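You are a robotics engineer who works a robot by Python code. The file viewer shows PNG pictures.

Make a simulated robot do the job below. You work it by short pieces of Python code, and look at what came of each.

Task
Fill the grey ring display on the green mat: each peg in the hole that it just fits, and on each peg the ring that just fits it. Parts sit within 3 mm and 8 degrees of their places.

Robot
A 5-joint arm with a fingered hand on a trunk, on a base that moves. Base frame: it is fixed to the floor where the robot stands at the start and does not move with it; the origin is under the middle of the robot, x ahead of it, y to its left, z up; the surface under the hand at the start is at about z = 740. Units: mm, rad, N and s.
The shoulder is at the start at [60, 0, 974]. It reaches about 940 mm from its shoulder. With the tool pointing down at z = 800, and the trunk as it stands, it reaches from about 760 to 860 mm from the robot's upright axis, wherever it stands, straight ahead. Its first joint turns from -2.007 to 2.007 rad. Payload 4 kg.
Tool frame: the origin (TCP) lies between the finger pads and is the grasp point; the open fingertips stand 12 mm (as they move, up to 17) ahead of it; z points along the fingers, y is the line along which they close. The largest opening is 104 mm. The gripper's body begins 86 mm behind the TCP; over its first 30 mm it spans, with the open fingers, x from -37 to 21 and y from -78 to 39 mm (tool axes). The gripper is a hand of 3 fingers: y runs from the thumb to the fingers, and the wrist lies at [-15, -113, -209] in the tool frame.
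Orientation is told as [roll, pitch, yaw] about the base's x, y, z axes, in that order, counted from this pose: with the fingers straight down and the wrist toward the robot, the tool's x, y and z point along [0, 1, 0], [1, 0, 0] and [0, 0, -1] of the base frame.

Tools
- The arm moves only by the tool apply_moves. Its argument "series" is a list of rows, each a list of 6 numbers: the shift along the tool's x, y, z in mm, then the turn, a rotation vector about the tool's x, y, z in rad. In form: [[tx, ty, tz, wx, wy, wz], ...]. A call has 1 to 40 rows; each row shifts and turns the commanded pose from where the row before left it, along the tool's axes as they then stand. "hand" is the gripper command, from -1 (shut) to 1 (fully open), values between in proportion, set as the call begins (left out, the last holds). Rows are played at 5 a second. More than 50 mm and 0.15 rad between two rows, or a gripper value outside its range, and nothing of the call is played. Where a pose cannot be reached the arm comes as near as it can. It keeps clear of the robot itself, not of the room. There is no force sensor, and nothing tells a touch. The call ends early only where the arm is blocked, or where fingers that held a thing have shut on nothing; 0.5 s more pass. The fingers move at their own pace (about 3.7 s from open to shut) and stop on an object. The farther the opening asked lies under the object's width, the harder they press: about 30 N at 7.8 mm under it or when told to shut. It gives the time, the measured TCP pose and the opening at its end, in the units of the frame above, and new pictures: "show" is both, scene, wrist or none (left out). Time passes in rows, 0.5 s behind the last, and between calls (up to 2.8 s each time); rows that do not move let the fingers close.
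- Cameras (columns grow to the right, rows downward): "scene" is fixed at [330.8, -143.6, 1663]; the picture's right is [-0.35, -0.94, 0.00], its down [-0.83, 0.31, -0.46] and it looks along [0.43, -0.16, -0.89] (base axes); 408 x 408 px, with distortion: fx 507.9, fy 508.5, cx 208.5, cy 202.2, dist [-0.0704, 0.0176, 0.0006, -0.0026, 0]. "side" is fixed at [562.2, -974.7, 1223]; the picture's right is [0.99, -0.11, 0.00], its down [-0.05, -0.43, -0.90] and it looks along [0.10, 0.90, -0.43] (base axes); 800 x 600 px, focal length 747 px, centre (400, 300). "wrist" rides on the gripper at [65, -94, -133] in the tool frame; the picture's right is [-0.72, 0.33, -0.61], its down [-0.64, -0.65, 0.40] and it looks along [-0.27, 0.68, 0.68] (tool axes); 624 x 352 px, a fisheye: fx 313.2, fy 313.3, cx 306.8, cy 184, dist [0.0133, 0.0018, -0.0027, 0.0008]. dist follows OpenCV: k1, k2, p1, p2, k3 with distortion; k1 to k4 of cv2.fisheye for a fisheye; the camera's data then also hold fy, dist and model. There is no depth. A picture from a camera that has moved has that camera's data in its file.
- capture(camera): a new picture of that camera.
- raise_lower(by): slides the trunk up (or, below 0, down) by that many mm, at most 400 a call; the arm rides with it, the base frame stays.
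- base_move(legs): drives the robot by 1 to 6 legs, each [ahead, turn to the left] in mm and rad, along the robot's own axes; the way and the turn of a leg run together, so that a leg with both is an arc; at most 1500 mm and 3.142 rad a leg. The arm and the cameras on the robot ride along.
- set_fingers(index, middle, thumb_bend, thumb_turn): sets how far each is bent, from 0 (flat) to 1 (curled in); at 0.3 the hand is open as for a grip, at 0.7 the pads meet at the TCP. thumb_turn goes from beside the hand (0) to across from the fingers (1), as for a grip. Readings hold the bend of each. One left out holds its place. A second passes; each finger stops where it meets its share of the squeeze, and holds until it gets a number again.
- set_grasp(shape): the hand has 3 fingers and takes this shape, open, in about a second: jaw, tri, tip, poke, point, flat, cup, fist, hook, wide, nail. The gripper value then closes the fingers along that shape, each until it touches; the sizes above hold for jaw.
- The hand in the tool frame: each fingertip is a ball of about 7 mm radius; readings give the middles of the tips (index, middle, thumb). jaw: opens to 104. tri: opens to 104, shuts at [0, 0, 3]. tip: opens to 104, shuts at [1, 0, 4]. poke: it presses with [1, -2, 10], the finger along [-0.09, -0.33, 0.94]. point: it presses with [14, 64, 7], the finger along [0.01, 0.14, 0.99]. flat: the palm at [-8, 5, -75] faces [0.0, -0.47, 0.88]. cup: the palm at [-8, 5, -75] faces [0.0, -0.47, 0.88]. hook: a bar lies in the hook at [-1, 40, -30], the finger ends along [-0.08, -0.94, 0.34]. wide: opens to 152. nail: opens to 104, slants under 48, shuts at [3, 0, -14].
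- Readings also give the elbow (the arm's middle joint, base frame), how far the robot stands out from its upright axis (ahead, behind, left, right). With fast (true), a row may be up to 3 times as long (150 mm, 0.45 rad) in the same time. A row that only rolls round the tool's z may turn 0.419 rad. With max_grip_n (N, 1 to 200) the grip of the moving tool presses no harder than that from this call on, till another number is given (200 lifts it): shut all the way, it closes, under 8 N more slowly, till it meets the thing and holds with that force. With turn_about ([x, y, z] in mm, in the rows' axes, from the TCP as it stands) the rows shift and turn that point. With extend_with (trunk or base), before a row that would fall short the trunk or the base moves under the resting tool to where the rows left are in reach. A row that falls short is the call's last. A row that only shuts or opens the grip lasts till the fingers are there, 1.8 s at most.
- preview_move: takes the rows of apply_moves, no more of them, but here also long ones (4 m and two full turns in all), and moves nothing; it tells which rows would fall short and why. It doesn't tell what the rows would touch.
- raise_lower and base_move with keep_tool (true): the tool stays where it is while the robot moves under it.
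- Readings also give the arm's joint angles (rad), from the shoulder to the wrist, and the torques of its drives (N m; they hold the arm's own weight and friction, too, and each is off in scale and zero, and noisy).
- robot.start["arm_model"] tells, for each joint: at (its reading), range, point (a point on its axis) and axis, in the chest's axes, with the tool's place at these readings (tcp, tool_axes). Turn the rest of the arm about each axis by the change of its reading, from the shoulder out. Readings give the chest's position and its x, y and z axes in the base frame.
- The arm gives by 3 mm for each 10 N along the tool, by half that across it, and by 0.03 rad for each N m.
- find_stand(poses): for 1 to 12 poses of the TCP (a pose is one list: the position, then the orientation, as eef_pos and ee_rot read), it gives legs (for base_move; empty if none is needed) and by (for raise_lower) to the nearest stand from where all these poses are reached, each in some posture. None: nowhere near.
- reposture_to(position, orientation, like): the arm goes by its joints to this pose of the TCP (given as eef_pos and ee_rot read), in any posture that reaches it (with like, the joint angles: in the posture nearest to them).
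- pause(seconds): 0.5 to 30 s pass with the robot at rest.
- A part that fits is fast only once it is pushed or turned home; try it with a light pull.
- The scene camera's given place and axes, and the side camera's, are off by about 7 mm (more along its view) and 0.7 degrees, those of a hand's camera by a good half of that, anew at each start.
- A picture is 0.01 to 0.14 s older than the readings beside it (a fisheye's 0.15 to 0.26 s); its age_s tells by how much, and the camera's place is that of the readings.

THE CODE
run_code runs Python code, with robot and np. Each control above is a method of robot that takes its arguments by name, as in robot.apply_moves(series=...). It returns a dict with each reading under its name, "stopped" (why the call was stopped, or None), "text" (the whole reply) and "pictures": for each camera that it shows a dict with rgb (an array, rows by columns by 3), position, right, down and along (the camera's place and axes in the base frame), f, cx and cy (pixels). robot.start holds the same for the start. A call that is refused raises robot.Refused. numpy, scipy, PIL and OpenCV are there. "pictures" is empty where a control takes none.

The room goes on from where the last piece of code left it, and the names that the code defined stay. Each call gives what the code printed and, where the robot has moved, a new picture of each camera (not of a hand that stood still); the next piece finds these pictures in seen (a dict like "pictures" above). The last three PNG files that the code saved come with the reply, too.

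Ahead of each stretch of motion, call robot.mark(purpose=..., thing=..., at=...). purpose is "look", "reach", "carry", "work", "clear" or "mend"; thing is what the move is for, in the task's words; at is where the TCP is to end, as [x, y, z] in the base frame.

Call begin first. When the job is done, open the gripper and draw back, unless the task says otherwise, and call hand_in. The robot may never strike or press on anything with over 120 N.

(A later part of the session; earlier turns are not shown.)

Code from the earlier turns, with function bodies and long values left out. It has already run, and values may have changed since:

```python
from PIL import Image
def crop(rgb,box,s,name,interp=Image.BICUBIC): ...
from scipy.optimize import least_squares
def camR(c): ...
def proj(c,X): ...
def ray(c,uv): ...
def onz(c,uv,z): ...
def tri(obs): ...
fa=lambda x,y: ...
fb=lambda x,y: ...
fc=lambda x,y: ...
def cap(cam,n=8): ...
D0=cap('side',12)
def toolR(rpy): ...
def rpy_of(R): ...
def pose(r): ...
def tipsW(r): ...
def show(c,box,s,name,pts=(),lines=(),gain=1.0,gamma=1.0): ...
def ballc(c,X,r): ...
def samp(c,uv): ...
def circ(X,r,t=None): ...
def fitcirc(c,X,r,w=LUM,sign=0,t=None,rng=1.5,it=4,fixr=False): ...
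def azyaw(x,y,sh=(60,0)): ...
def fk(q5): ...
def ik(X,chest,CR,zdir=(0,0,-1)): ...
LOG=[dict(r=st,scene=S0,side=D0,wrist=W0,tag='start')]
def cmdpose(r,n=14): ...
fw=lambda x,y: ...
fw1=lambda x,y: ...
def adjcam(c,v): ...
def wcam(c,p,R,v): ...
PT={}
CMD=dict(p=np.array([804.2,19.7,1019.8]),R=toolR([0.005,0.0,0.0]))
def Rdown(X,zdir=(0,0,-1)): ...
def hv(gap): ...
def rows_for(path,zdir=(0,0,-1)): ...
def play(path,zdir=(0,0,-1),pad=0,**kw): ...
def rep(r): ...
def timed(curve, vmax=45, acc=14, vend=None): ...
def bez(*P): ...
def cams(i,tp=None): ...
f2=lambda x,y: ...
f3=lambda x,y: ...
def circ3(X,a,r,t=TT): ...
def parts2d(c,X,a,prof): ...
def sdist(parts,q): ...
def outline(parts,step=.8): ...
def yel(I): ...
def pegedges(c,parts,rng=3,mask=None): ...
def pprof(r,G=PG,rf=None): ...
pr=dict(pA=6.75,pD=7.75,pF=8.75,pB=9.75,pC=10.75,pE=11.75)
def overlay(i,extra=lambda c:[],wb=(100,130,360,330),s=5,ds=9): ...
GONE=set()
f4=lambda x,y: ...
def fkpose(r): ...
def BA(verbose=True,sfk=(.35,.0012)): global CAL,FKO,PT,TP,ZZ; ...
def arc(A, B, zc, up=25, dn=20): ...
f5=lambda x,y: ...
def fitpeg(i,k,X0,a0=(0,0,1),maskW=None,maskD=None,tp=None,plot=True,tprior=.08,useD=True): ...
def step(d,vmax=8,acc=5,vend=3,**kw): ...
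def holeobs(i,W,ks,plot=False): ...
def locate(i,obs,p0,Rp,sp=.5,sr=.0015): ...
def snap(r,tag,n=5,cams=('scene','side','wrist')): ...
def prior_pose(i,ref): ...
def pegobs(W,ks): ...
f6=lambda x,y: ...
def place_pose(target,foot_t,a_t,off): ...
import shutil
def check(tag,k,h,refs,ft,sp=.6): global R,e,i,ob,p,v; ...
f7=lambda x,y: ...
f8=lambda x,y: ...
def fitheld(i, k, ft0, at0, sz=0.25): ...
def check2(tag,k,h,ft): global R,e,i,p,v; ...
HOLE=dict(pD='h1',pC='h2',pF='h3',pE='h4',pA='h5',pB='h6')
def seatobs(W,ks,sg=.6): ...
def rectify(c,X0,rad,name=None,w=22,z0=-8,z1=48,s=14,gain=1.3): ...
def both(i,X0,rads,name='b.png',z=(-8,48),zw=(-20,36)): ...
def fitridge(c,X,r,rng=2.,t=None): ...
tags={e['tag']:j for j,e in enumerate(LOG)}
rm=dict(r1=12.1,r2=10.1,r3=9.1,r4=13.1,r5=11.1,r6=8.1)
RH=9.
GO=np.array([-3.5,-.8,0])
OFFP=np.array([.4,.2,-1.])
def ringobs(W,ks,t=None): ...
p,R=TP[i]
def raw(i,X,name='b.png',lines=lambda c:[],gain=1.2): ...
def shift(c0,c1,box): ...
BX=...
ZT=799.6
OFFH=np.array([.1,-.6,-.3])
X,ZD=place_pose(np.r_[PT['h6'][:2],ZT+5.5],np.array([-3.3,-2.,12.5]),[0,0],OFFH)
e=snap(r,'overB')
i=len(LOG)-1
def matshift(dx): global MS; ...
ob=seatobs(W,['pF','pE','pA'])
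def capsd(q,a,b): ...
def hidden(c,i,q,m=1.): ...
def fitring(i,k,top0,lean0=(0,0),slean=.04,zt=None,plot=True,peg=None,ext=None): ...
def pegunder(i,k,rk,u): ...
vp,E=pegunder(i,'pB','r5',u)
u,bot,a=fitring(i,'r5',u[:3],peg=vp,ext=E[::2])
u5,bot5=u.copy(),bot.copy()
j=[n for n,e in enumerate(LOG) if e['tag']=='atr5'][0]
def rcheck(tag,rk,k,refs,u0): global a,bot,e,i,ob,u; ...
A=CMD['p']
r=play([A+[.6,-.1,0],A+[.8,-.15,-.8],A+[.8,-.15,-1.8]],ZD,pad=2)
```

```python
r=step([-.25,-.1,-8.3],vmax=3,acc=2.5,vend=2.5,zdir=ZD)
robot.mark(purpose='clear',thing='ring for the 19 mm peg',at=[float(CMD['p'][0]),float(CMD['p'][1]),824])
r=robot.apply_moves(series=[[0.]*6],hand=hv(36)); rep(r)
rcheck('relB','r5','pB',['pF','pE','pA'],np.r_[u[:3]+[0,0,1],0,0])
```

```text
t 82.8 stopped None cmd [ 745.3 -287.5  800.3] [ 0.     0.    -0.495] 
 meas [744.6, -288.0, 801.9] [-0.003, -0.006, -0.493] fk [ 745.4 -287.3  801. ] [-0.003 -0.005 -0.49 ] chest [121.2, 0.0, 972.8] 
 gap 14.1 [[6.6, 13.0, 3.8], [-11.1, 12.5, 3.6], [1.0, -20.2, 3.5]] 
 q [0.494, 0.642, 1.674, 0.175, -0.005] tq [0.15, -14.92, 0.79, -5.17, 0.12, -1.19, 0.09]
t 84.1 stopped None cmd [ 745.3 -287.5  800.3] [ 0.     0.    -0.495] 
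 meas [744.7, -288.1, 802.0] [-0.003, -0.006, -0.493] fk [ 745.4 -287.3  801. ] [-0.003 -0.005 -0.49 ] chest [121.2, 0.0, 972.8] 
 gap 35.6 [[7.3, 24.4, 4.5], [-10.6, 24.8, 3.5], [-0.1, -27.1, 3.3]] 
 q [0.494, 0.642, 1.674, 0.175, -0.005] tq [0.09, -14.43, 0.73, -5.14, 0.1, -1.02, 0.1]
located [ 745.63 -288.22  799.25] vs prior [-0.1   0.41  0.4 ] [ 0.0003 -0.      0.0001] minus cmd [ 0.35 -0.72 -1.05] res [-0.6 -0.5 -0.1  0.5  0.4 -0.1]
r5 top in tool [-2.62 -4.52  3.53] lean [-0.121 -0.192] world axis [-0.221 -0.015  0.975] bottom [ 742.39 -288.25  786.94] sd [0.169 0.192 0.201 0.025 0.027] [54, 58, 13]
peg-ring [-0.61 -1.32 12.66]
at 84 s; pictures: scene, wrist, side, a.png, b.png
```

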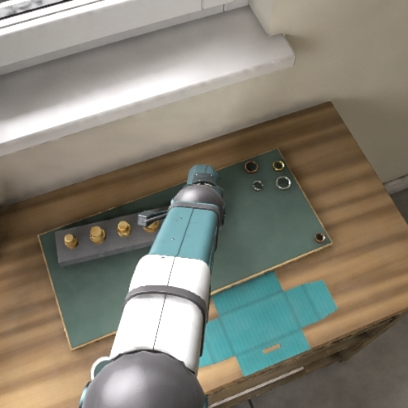

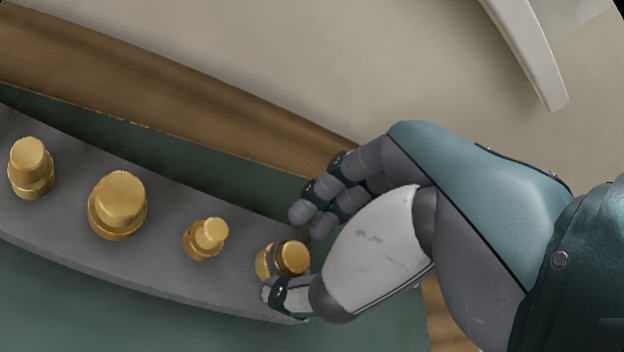

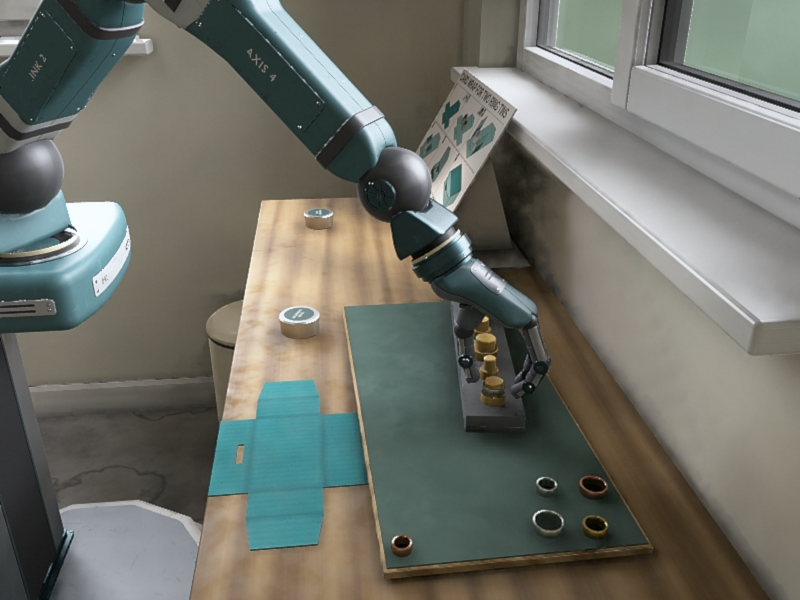

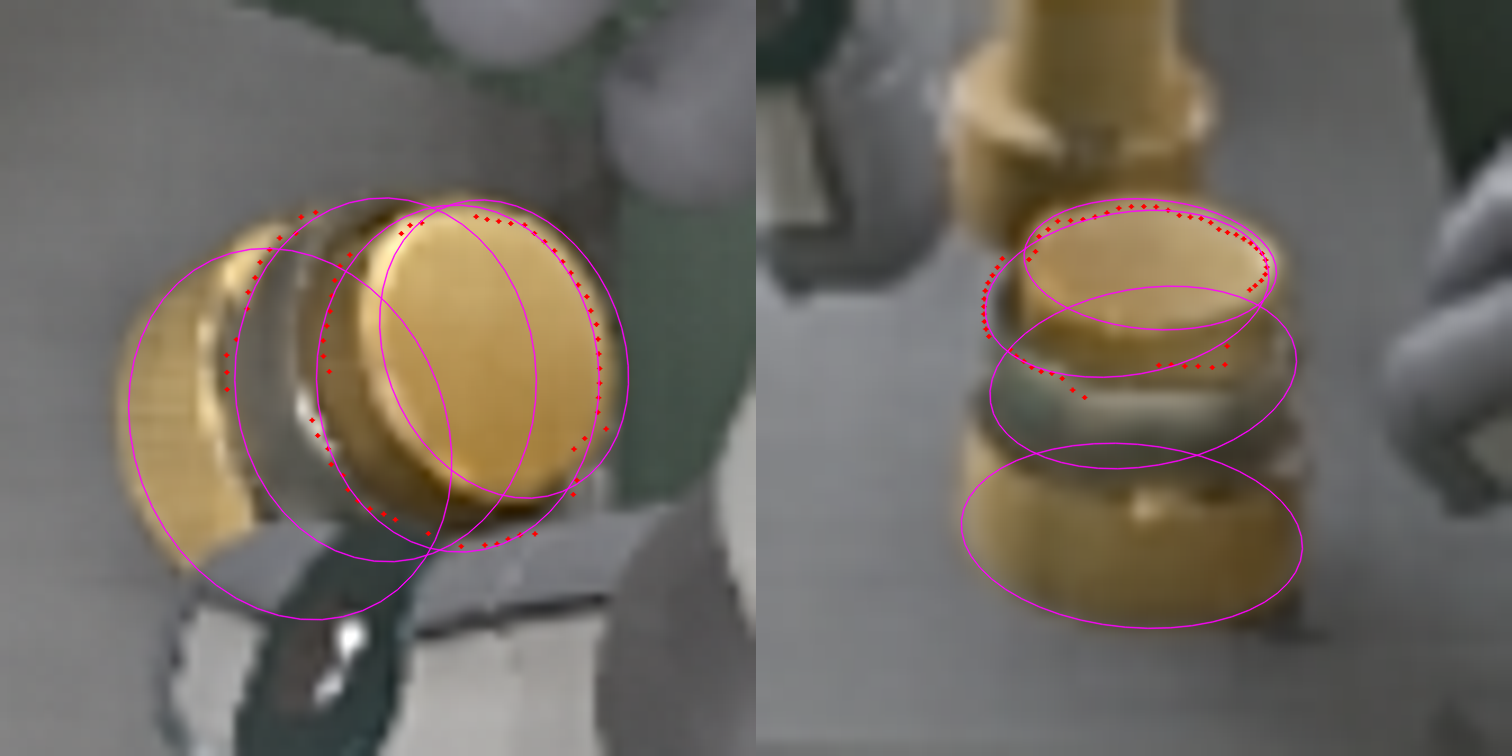

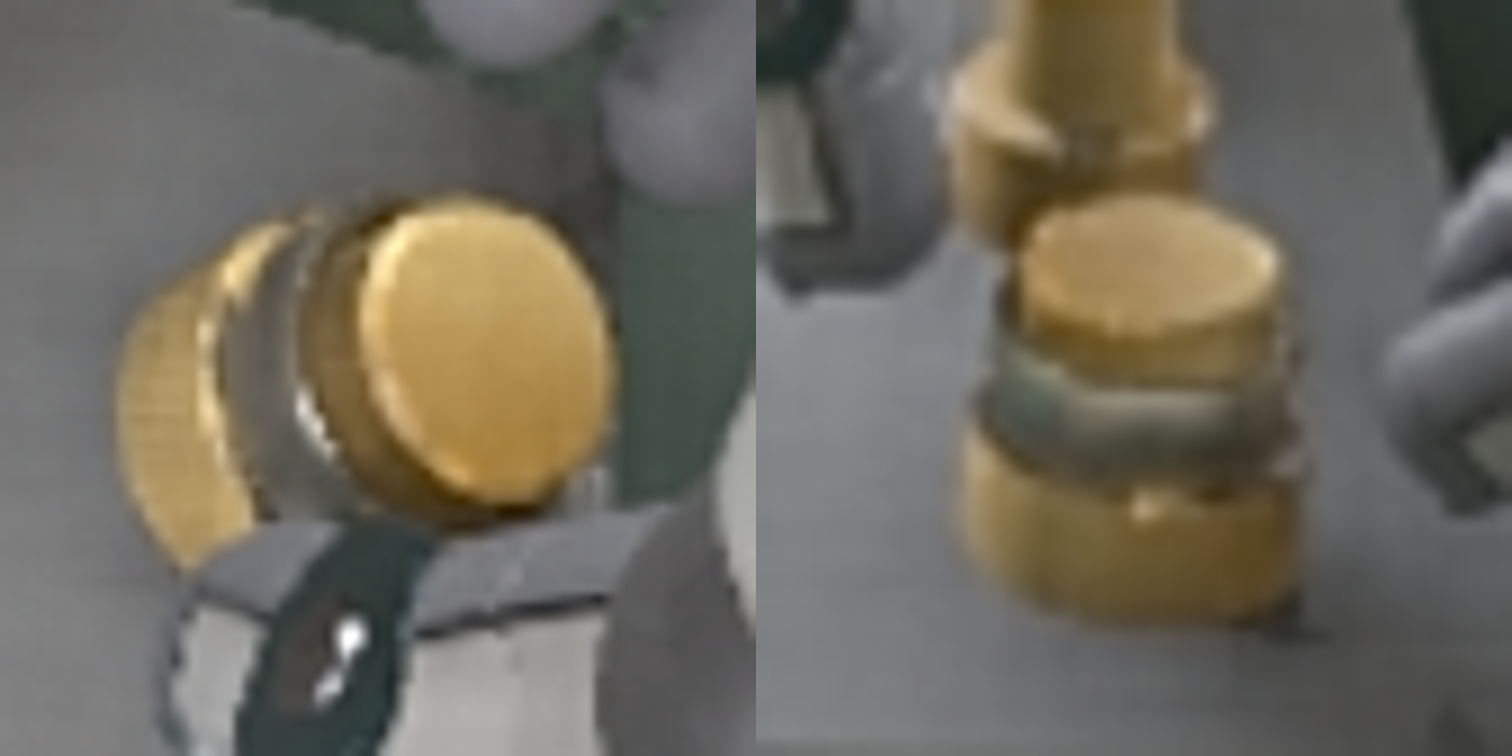

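```python
def ringreach(rk,name,gap,refs,pegrefs=(),z=764.4):
    global r,e,i,p,R,ob
    X=np.r_[PT[rk][:2],z]; X=X-Rdown(X)@GO-OFFP
    robot.mark(purpose='reach',thing=name,at=[float(a) for a in X])
    path=timed(arc(CMD['p'],X,826,up=10,dn=32),vmax=46,acc=11,vend=5)
    pv=robot.preview_move(series=rows_for(path)[0]); print(len(path),pv['text'].split('\n')[0]); assert 'every row' in pv['text']
    r=play(path,hand=hv(gap),pad=2)
    e=snap(r,'at'+rk,cams=('side','wrist')); i=len(LOG)-1
    TP[i]=(CMD['p']+OFFP,CMD['R']); W=cams(i)[2]
    ob=ringobs(W,list(refs)+[rk])+seatobs(W,pegrefs)
    locate(i,ob,*TP[i],sp=.8,sr=.002)
    p,R=TP[i]; t0=R.T@(PT[rk]-p); print('ring top in tool',t0.round(2)); fitring(i,rk,t0)
GO=np.array([-3.3,-1.5,0]); OFFP=np.array([.4,0,-.7])
ringreach('r1','ring for the 21 mm peg',39,[])
```

```text
11 every row is in reach
t 87.0 stopped None cmd [ 813.3 -421.3  765.1] [ 0.     0.    -0.607] 
 meas [813.9, -422.4, 765.4] [-0.002, 0.004, -0.604] fk [ 814.5 -421.1  765.4] [-0.001  0.001 -0.604] chest [121.2, -0.1, 972.8] 
 gap 37.6 [[6.1, 27.5, 3.7], [-11.1, 26.0, 4.3], [-0.1, -27.1, 3.3]] 
 q [0.606, 1.068, 0.979, 0.45, -0.002] tq [0.11, -18.73, 0.92, -6.23, 0.1, -1.13, 0.08]
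located [ 814.3  -422.    765.09] vs prior [ 0.63 -0.67  0.69] [-0. -0.  0.] minus cmd [ 1.03 -0.67 -0.01] res [ 0.3 -0.3]
ring top in tool [-3.1  -2.42  4.44]
r1 top in tool [-3.31 -2.09  5.1 ] lean [0.015 0.005] world axis [0.013 0.009 1.   ] bottom [ 810.58 -423.6   750.99] sd [0.107 0.117 0.142 0.015 0.014] [72, 72, 15]
at 87 s; pictures: scene, wrist, side, a.png
```

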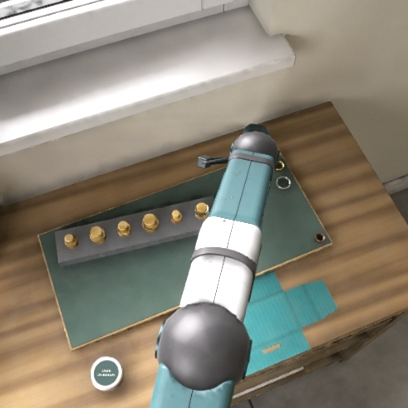

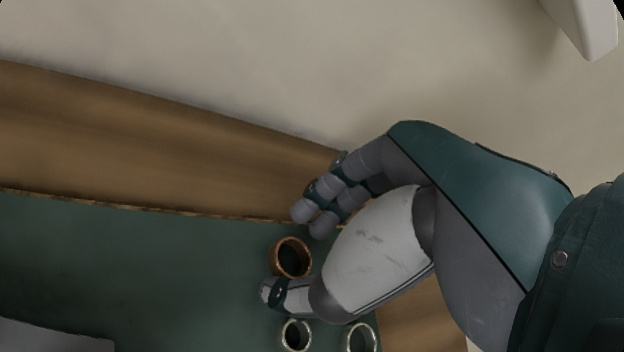

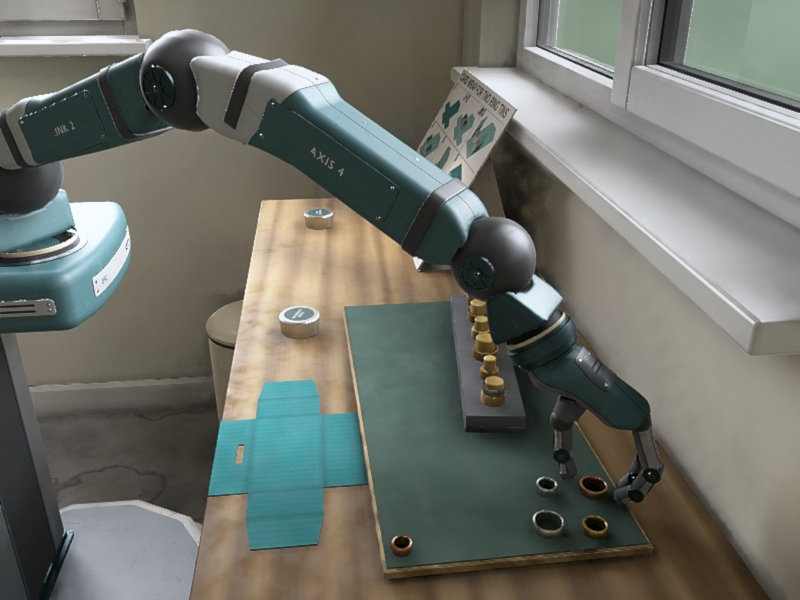

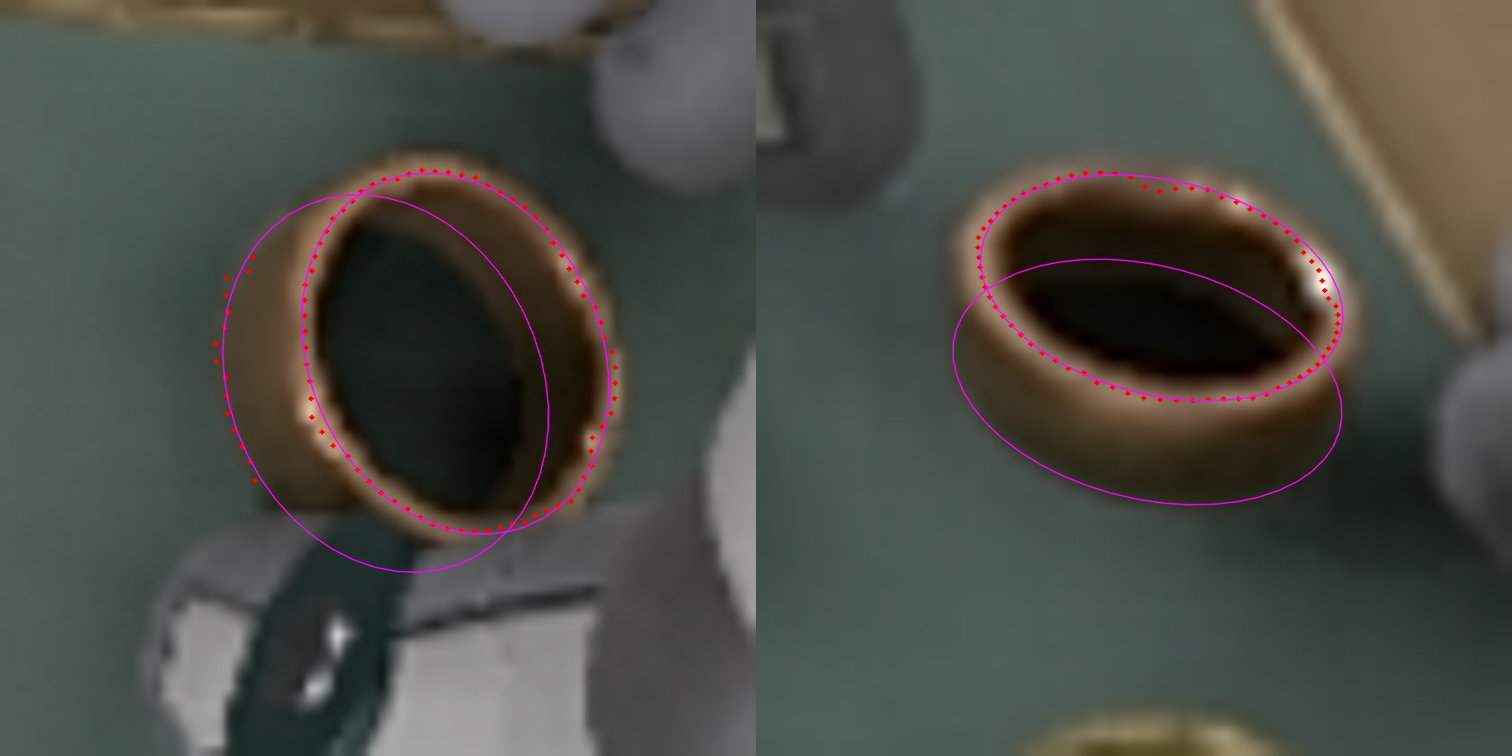

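```python
def ringgrip(rk,d,top0=(-3.2,-2.8,3.2)):
    global r,e,i,u,bot,a
    r=play([CMD['p']+CMD['R']@np.array(d,float)],pad=6,hand=-1,max_grip_n=6)
    e=snap(r,'grip'+rk,cams=('side','wrist')); i=len(LOG)-1
    TP[i]=prior_pose(i,i-1); u,bot,a=fitring(i,rk,top0)
ringgrip('r1',[0,-.3,1.6])
```

```text
t 88.5 stopped None cmd [ 813.  -421.2  763.5] [ 0.     0.    -0.607] 
 meas [813.8, -422.8, 762.0] [-0.002, 0.004, -0.604] fk [ 814.6 -421.2  764.2] [-0.001  0.    -0.604] chest [121.1, 0.0, 972.8] 
 gap 19.5 [[6.2, 15.8, 3.6], [-11.8, 17.0, 3.7], [1.5, -18.6, 3.2]] 
 q [0.606, 1.07, 0.979, 0.447, -0.002] tq [0.05, -18.75, 0.57, -5.59, 0.08, -0.95, 0.03]
r1 top in tool [-3.87 -0.8   2.75] lean [-0.002 -0.   ] world axis [-0.001 -0.001  1.   ] bottom [ 811.21 -424.53  751.74] sd [0.112 0.163 0.157 0.015 0.019] [38, 68, 10]
at 89 s; pictures: scene, wrist, side, a.png
```

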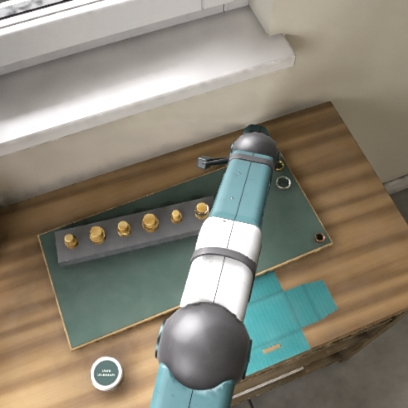

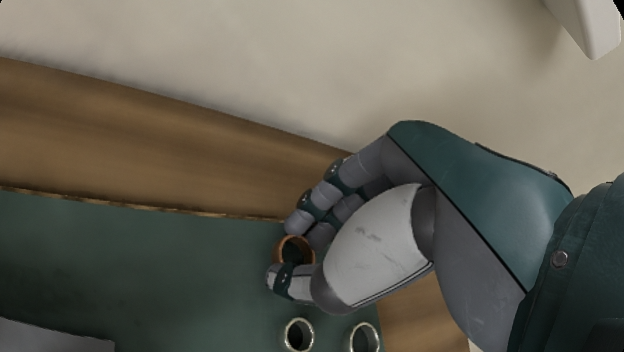

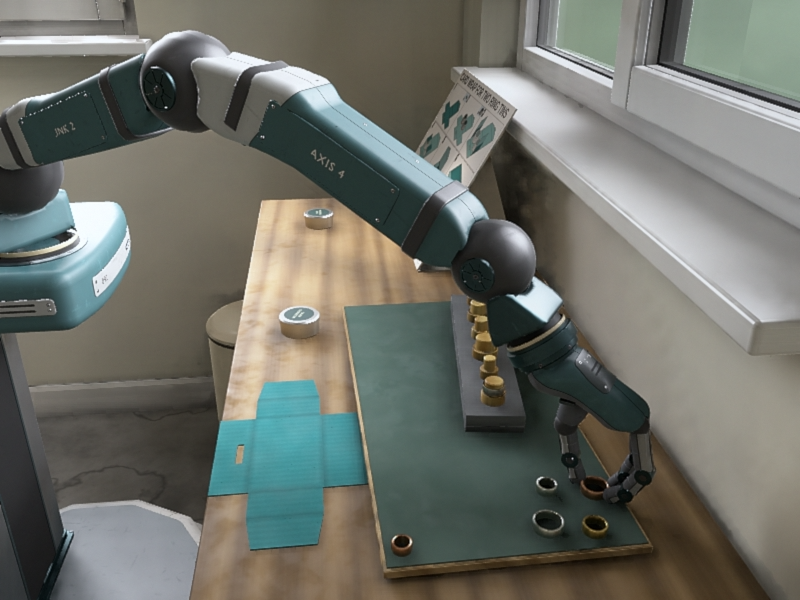

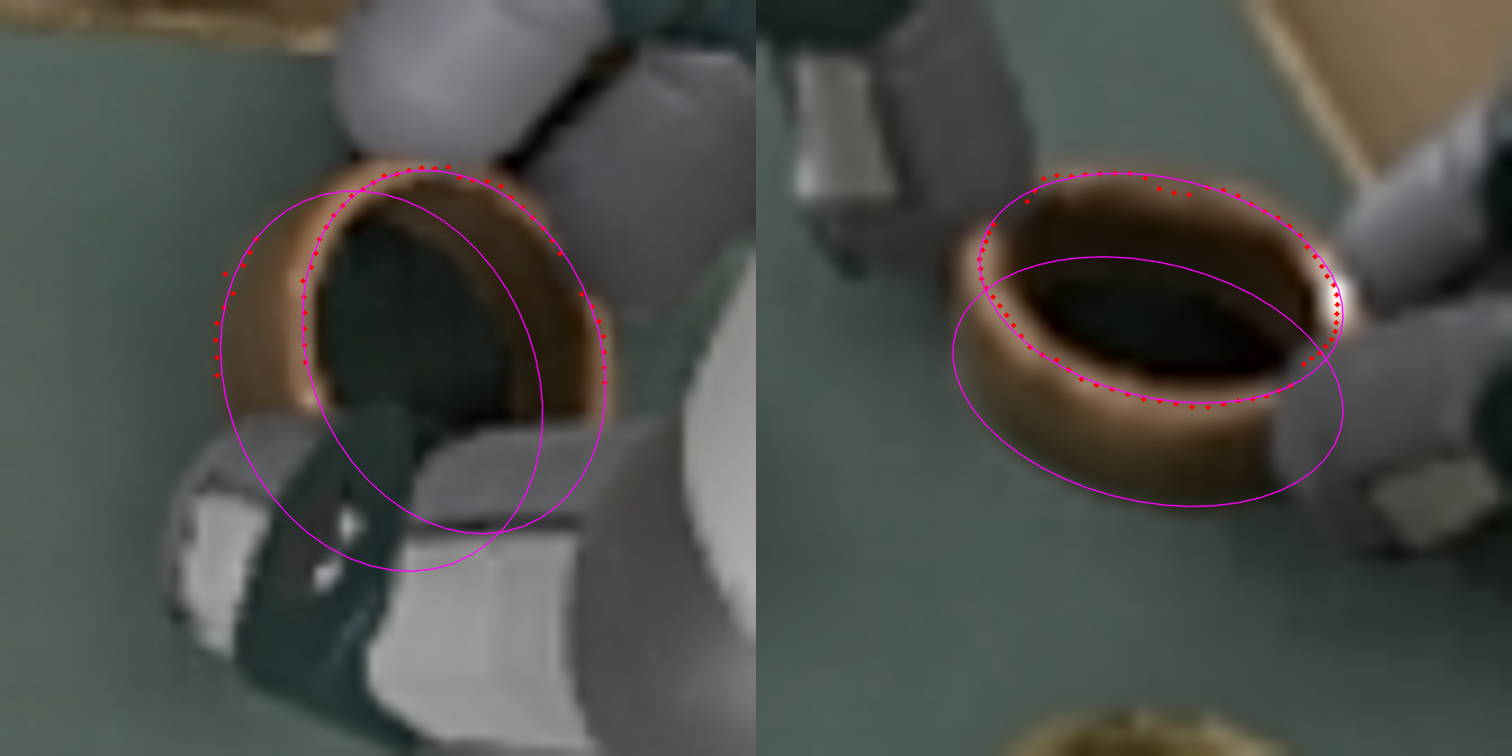

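```python
def ringcarry(rk,k,name,refs,at=(0,0)):
    global r,e,i,ob,u,bot,a,vp,ZD
    X,ZD=place_pose(np.r_[PT[HOLE[k]][:2],ZT+5.],u[:3]+[0,0,RH],at,OFFH)
    robot.mark(purpose='carry',thing=name,at=[float(X[0]),float(X[1]),799])
    path=timed(arc(CMD['p'],X,832,up=24,dn=10),vmax=46,acc=9,vend=6); print(len(path))
    r=play(path,ZD,pad=3); GONE.add(rk)
    e=snap(r,'over'+k,cams=('side','wrist')); i=len(LOG)-1
    sh={k_:tuple(shift(D0,e['side'],b).round(2).tolist()) for k_,b in BX.items() if k_ in('m3','m4')}; print(sh); matshift((sh['m3'][0]+sh['m4'][0])/2)
    tp=(CMD['p']+OFFH,CMD['R']); TP[i]=tp
    ob=seatobs(cams(i)[2],refs); locate(i,ob,*tp,sp=.8,sr=.002)
    u,bot,a=fitring(i,rk,u[:3],plot=False)
    vp,E=pegunder(i,k,rk,u)
    u,bot,a=fitring(i,rk,u[:3],peg=vp,ext=E[::2]); print('peg-ring',(np.r_[vp[:2],ZT]-bot).round(2))
    both(i,np.r_[vp[:2],ZT],[pr[k],rm[rk]+1],z=(-30,26),zw=(-30,26))
OFFH=np.array([.2,-.7,-.8])
ringcarry('r1','pC','ring for the 21 mm peg',['pD','pE'])
```

```text
15
t 91.1 stopped stopped in row 12: the held thing left the tool; the commanded pose is now the measured one cmd [768.1 -87.1 817.1] [ 0.     0.    -0.172] 
 meas [775.4, -128.9, 831.7] [-0.004, 0.003, -0.232] fk [ 774.9 -126.4  831.8] [-0.003  0.002 -0.23 ] chest [121.3, 0.1, 972.8] 
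 gap 0.5 [[6.1, 7.9, 4.1], [-10.8, 6.0, 3.9], [-0.2, -8.9, 2.9]] 
 q [0.234, 0.529, 1.763, 0.206, -0.005] tq [-0.56, -13.9, 0.88, -4.78, 0.08, -0.94, 0.12]
{'m3': (0.64, 0.06), 'm4': (0.6, 0.14)}
located [768.59 -87.8  815.72] vs prior [ 0.32 -0.   -0.63] [ 0.0005 -0.0001  0.0001] minus cmd [ 0.52 -0.7  -1.43] res [ 0.4  0.2 -0.8 -0.3]
r1 top in tool [-3.46 -0.9   4.17] lean [-0.321 -0.01 ] world axis [-0.062 -0.3    0.952] bottom [767.67 -88.35 802.98] sd [0.573 0.477 0.433 0.07  0.038] [3, 28, 2]
pC at [762.82 -90.77 760.5 ] minus hole [-4.   0.7] 1
r1 top in tool [-4.49 -0.78  6.18] lean [-0.08   0.011] world axis [-0.003 -0.081  0.997] bottom [767.08 -91.36 800.56] sd [0.405 0.363 0.42  0.046 0.039] [2, 26, 7]
peg-ring [-4.26  0.59 -0.96]
at 91 s; pictures: scene, wrist, side, a.png, b.png
```

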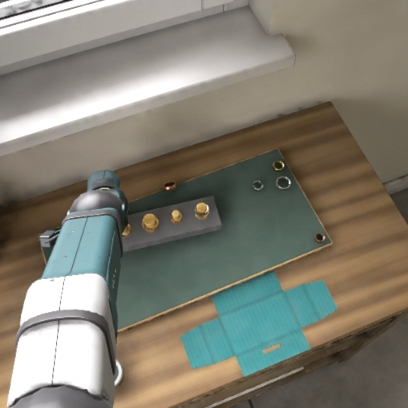

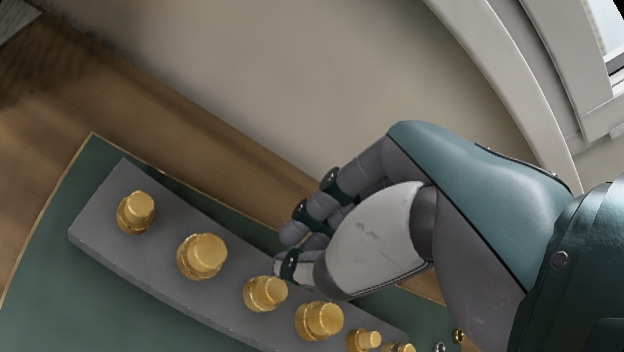

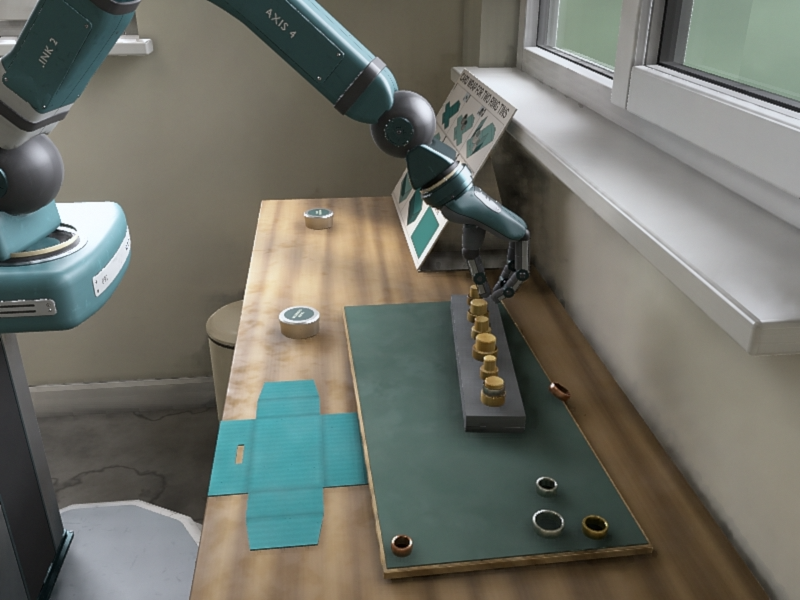

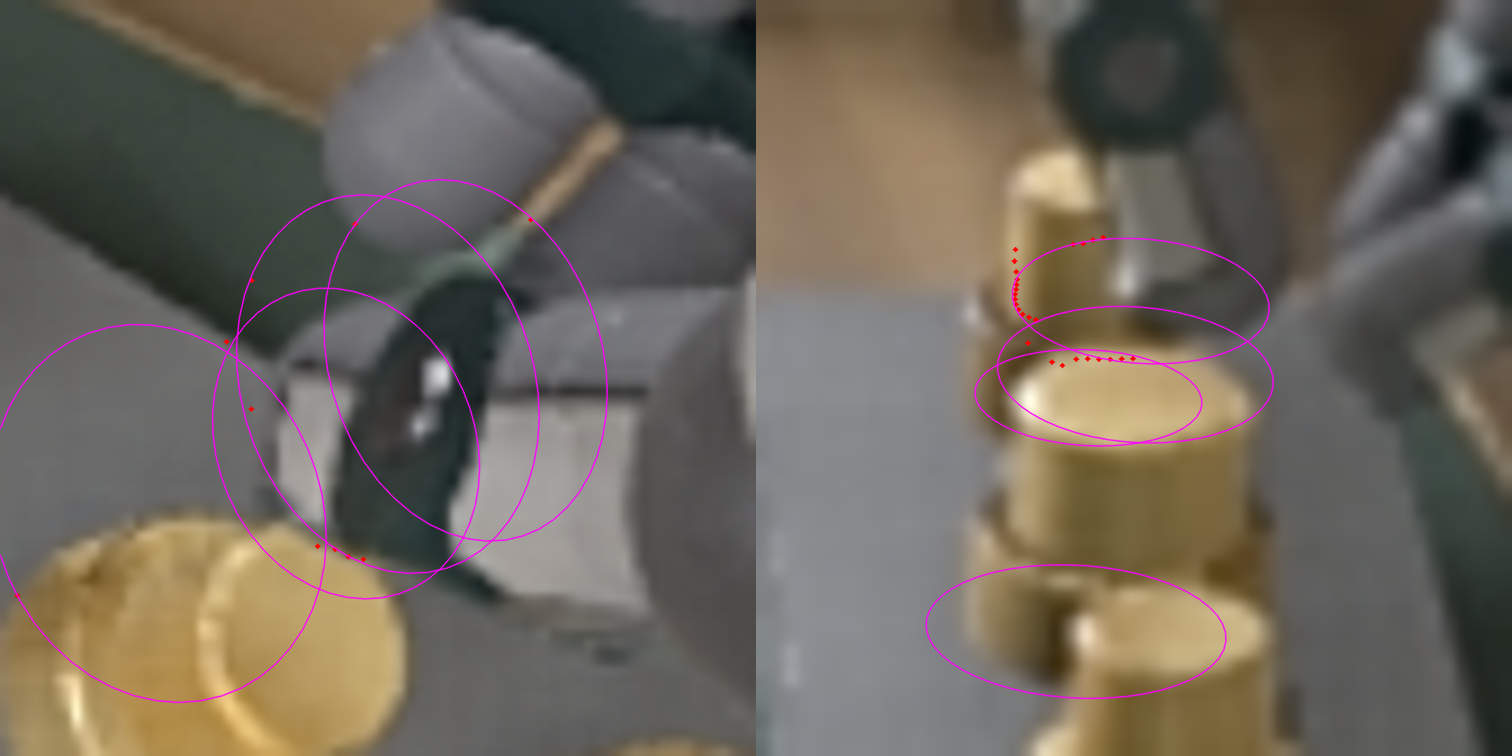

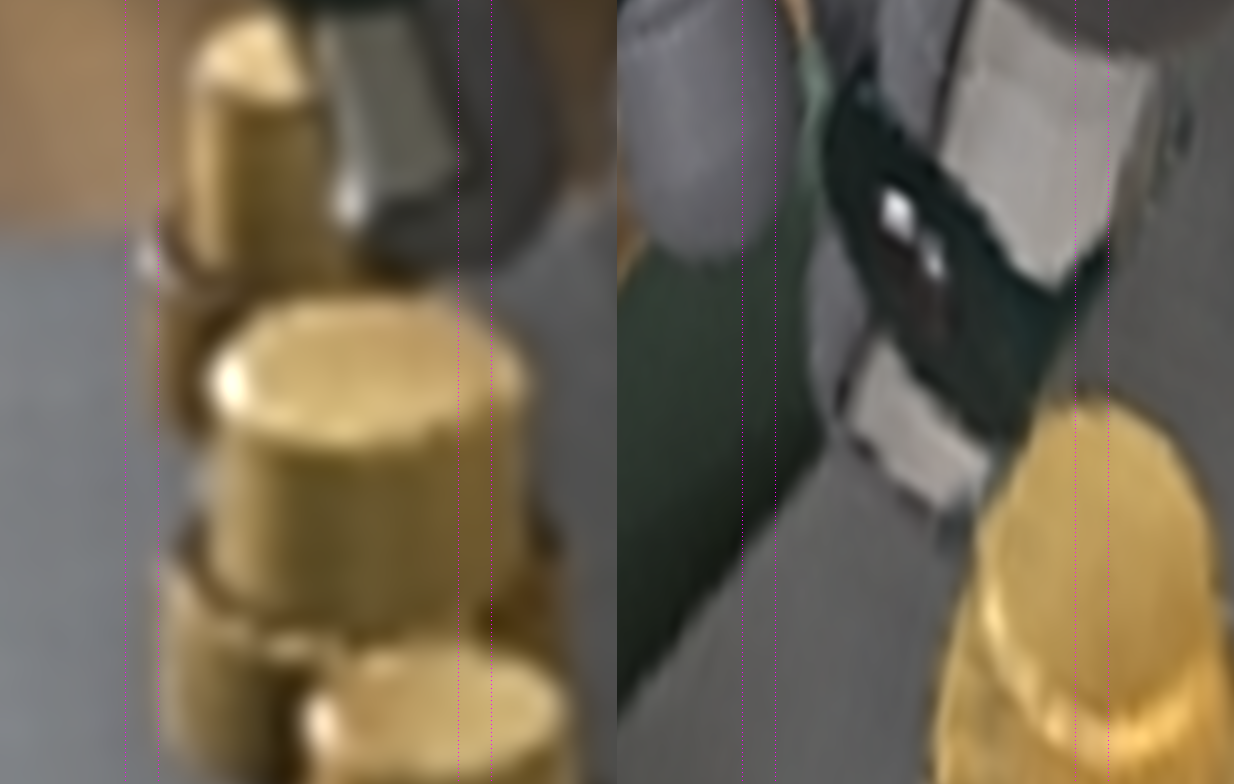

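```python
robot.mark(purpose='mend',thing='dropped ring for the 21 mm peg',at=[775,-128,832])
r=robot.pause(seconds=1.0); print(r['text'])
pc,Rc,s,n=cmdpose(r,20); print(pc,rpy_of(Rc),s,n)
CMD['p'],CMD['R']=pc,Rc
e=snap(r,'dropped'); i=len(LOG)-1
show(e['side'],(520,330,640,440),8,'a.png',gamma=.7); show(e['scene'],(120,150,220,230),10,'b.png',gamma=.7)
```

```text
t: 92.2
eef_pos: [775.4, -128.8, 831.7]
ee_rot: [-0.002, 0.004, -0.234]
finger_gap: 0.0
shape: jaw
bend: [0.7, 0.71, 0.7, 1.0]
fingertips: [[6.0, 2.7, 4.3], [-11.8, 1.8, 2.8], [-0.6, -6.9, 4.3]]
joint angles: [0.234, 0.531, 0.0, 1.761, 0.0, 0.209, -0.003]
joint torques: [0.03, -13.61, 0.87, -5.31, 0.07, -1.09, 0.08]
elbow: [377.0, -48.1, 1246.9]
trunk travel left (down, up): [-487.0, 503.0]
robot x, y, heading: [123.2, -4.0, -0.002]
stands out: [698.0, 286.0, 326.0, 326.0]
chest position: [121.2, 0.0, 972.8]
chest axes: [[1.0, -0.0021, 0.0], [0.0021, 1.0, 0.0], [0.0, 0.0, 1.0]]
[ 775.44322307 -127.85462676  832.60509463] [-0.0033415   0.00129455 -0.23149954] 0.5942587998213003 20
at 93 s; pictures: scene, wrist, side, a.png, b.png
```

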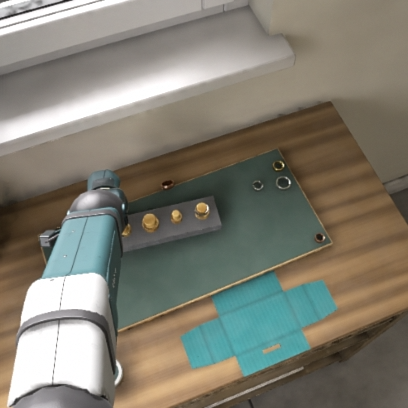

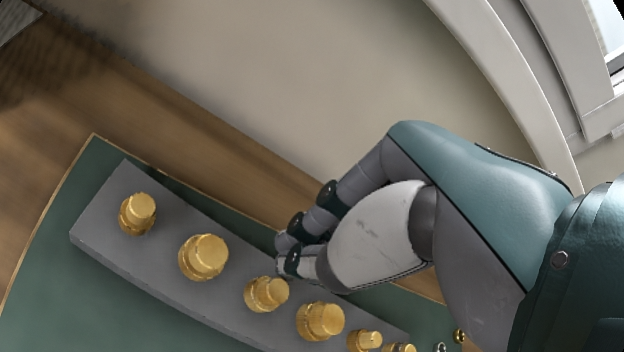

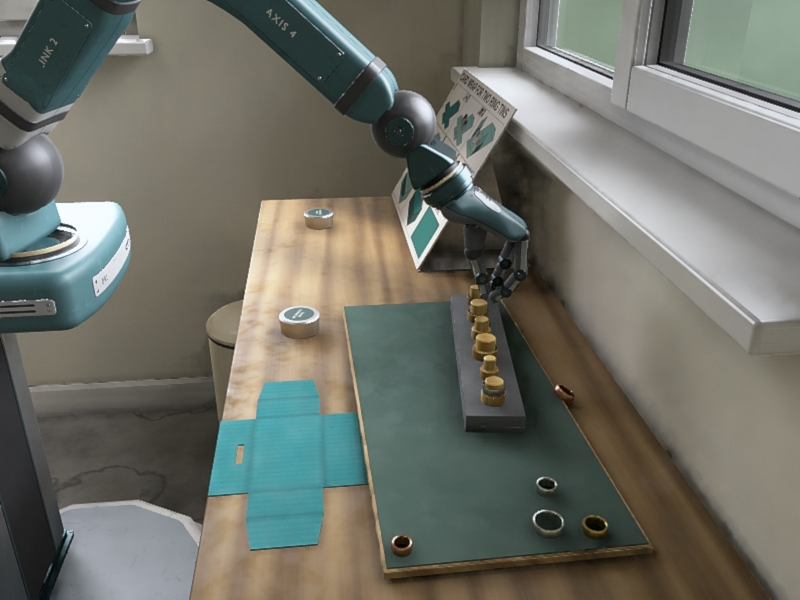

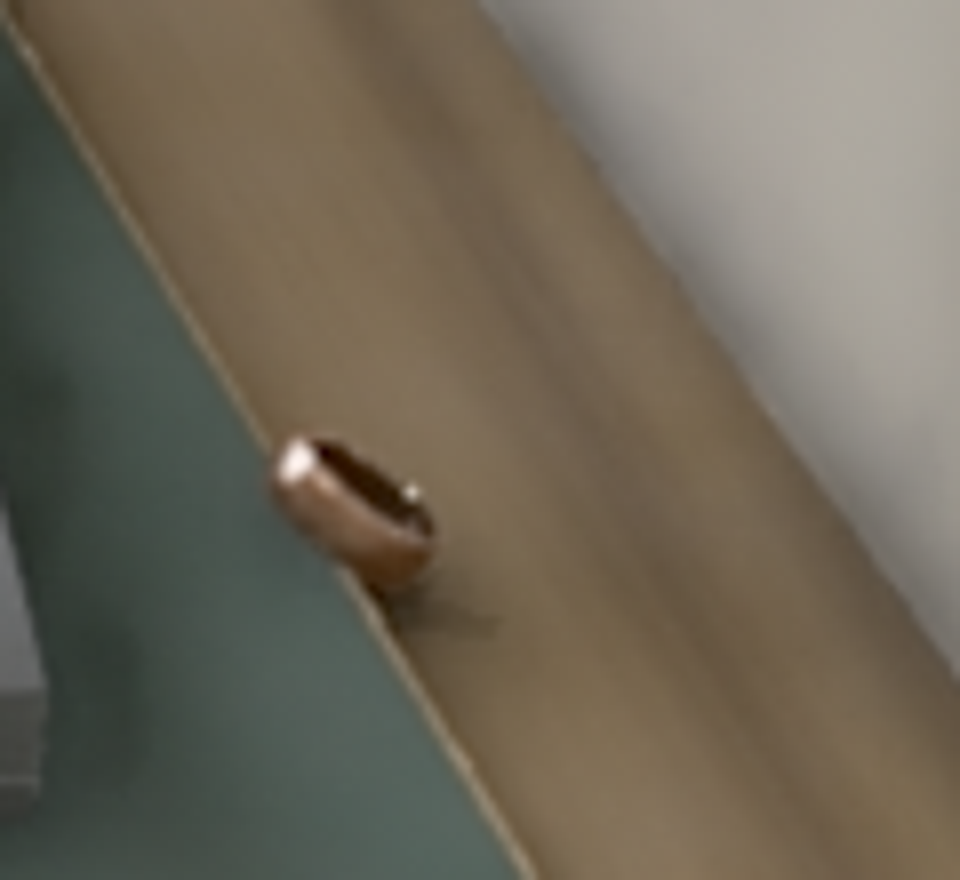

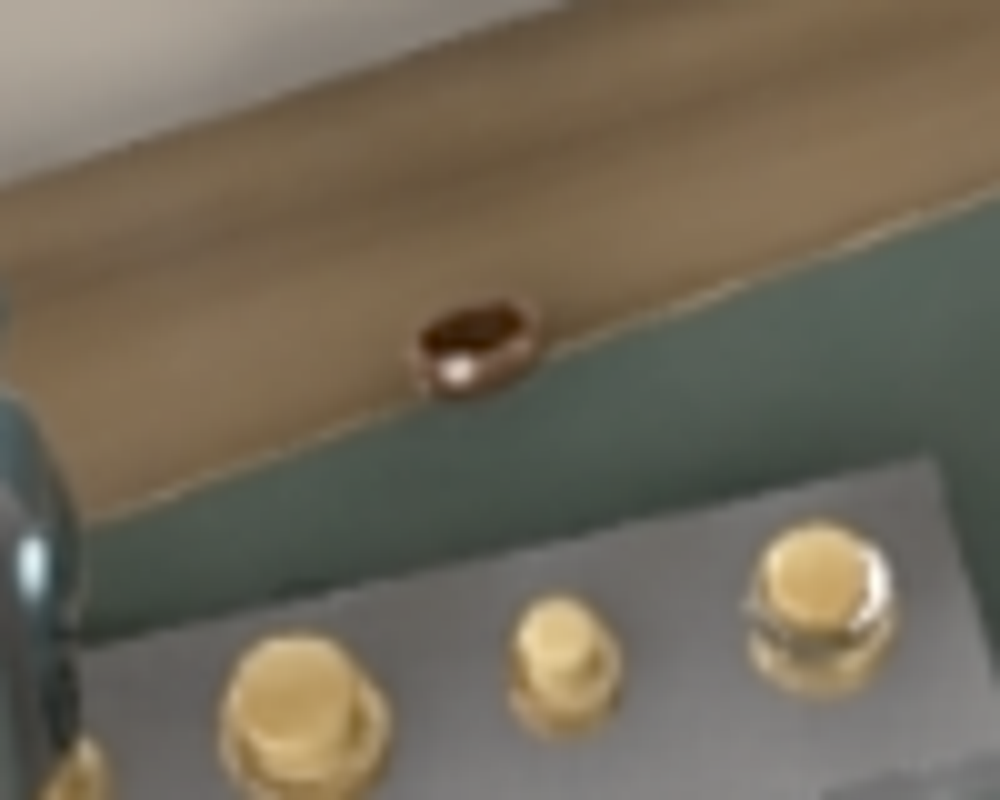

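```python
TP[i]=pose(r); S,D,W,p,R=cams(i)
g1=lambda x,y:np.array([520+x/8,330+y/8]); g2=lambda x,y:np.array([120+x/10,150+y/10])
C0,err=tri([(D,g1(354,513)),(S,g2(475,348))]); print('centre',C0,err)
print('mat edge x there',np.interp(-C0[1],[-PT['m2'][1],-PT['m3'][1]],[PT['m2'][0],PT['m3'][0]]))
Wc=cams(tags['hoverC'])[2]; Wd=cams(tags['hoverD'])[2]
Xt,err=tri([(S,np.array([993/3,301/3])),(Wc,np.array([342,109.])),(Wd,np.array([1258/4,20+143/4]))]); print('table corner',Xt,err)
print('table back',onz(D,[g1(480,0),g1(958,680)],Xt[2]),onz(S,[g2(0,185),g2(560,0)],Xt[2]))
tags={e['tag']:j for j,e in enumerate(LOG)}
print('sill corner',tri([(D,(752,322)),(S,(294.5,55.5))]),tri([(D,(752,354)),(S,(294,64))]))
print('card corner',tri([(D,(321,545)),(S,(1011/3,924/3))]))
def ringlines(c,C,a,k='r1'):
    a=np.array(a)/np.linalg.norm(a); tt=np.linspace(0,2*np.pi,49)
    return [proj(c,circ3(C+a*4.5,a,rm[k],tt)),proj(c,circ3(C-a*3.7,a,rm[k]+1,tt))]
outD=np.array([g1(*q) for q in[(272,470),(283,442),(315,434),(360,448),(405,478),(432,512),(437,545),(425,578),(392,594),(345,570),(300,535),(277,503)]])
outS=np.array([g2(*q) for q in[(408,355),(425,320),(470,300),(520,296),(540,320),(536,360),(500,390),(455,402),(420,392)]])
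inD=np.array([g1(*q) for q in[(318,452),(345,485),(385,515),(425,530)]]); inS=np.array([g2(*q) for q in[(425,352),(470,352),(522,325)]])
def f(x):
    a=np.r_[x[3:],1]; a/=np.linalg.norm(a); out=[]
    for c,E,I in((D,outD,inD),(S,outS,inS)):
        out+=[sdist(parts2d(c,x[:3],a,[(13.,-4.2,4.2)]),E),.6*sdist([proj(c,circ3(x[:3]+4.5*a,a,11.2))],I)]
    return np.concatenate(out)
o=least_squares(f,np.r_[C0,.5,0],diff_step=1e-5); Cr=o.x[:3]; ar=np.r_[o.x[3:],1]; ar/=np.linalg.norm(ar); print(Cr,ar,np.degrees(np.arccos(ar[2])),np.std(o.fun))
a_=show(D,(540,370,590,415),14,None,lines=ringlines(D,Cr,ar),gamma=.7); b_=show(S,(142,162,192,207),14,None,lines=ringlines(S,Cr,ar),gamma=.7)
Image.fromarray(np.concatenate([a_,b_],1)).save('a.png')
show(LOG[tags['overh2']]['side'],(350,90,540,320),5,'b.png',gamma=.7)
```

```text
centre [ 837.71433689 -250.99982724  751.50143324] [array([ 0.1, -0.1]), array([0. , 0.1])]
mat edge x there 832.6088460389465
table corner [ 914.22872085 -665.09744463  742.56270565] [array([-0.4, -0.3]), array([-0.1,  0.4]), array([0.4, 0.2])]
table back [[ 916.85144052  -77.54179141  742.56270565]
 [ 915.08647465 -289.7166821   742.56270565]] [[ 916.15287958 -173.18056368  742.56270565]
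 [ 915.99984982 -296.67325566  742.56270565]]
sill corner (array([ 871.69219165, -516.86110803,  978.79706003]), [array([ 1.5, -1. ]), array([0.1, 0.7])]) (array([ 874.32972545, -520.96646824,  953.89333512]), [array([ 1. , -0.6]), array([0.1, 0.4])])
card corner (array([ 519.47731129, -453.64938564,  731.7484423 ]), [array([-32.6,   8.8]), array([ -8.8, -14.1])])
[ 837.6776365  -251.05644001  752.15206043] [0.51277762 0.00677818 0.85849471] 30.852013351363524 0.40208637707631
at 93 s; pictures: a.png, b.png
```

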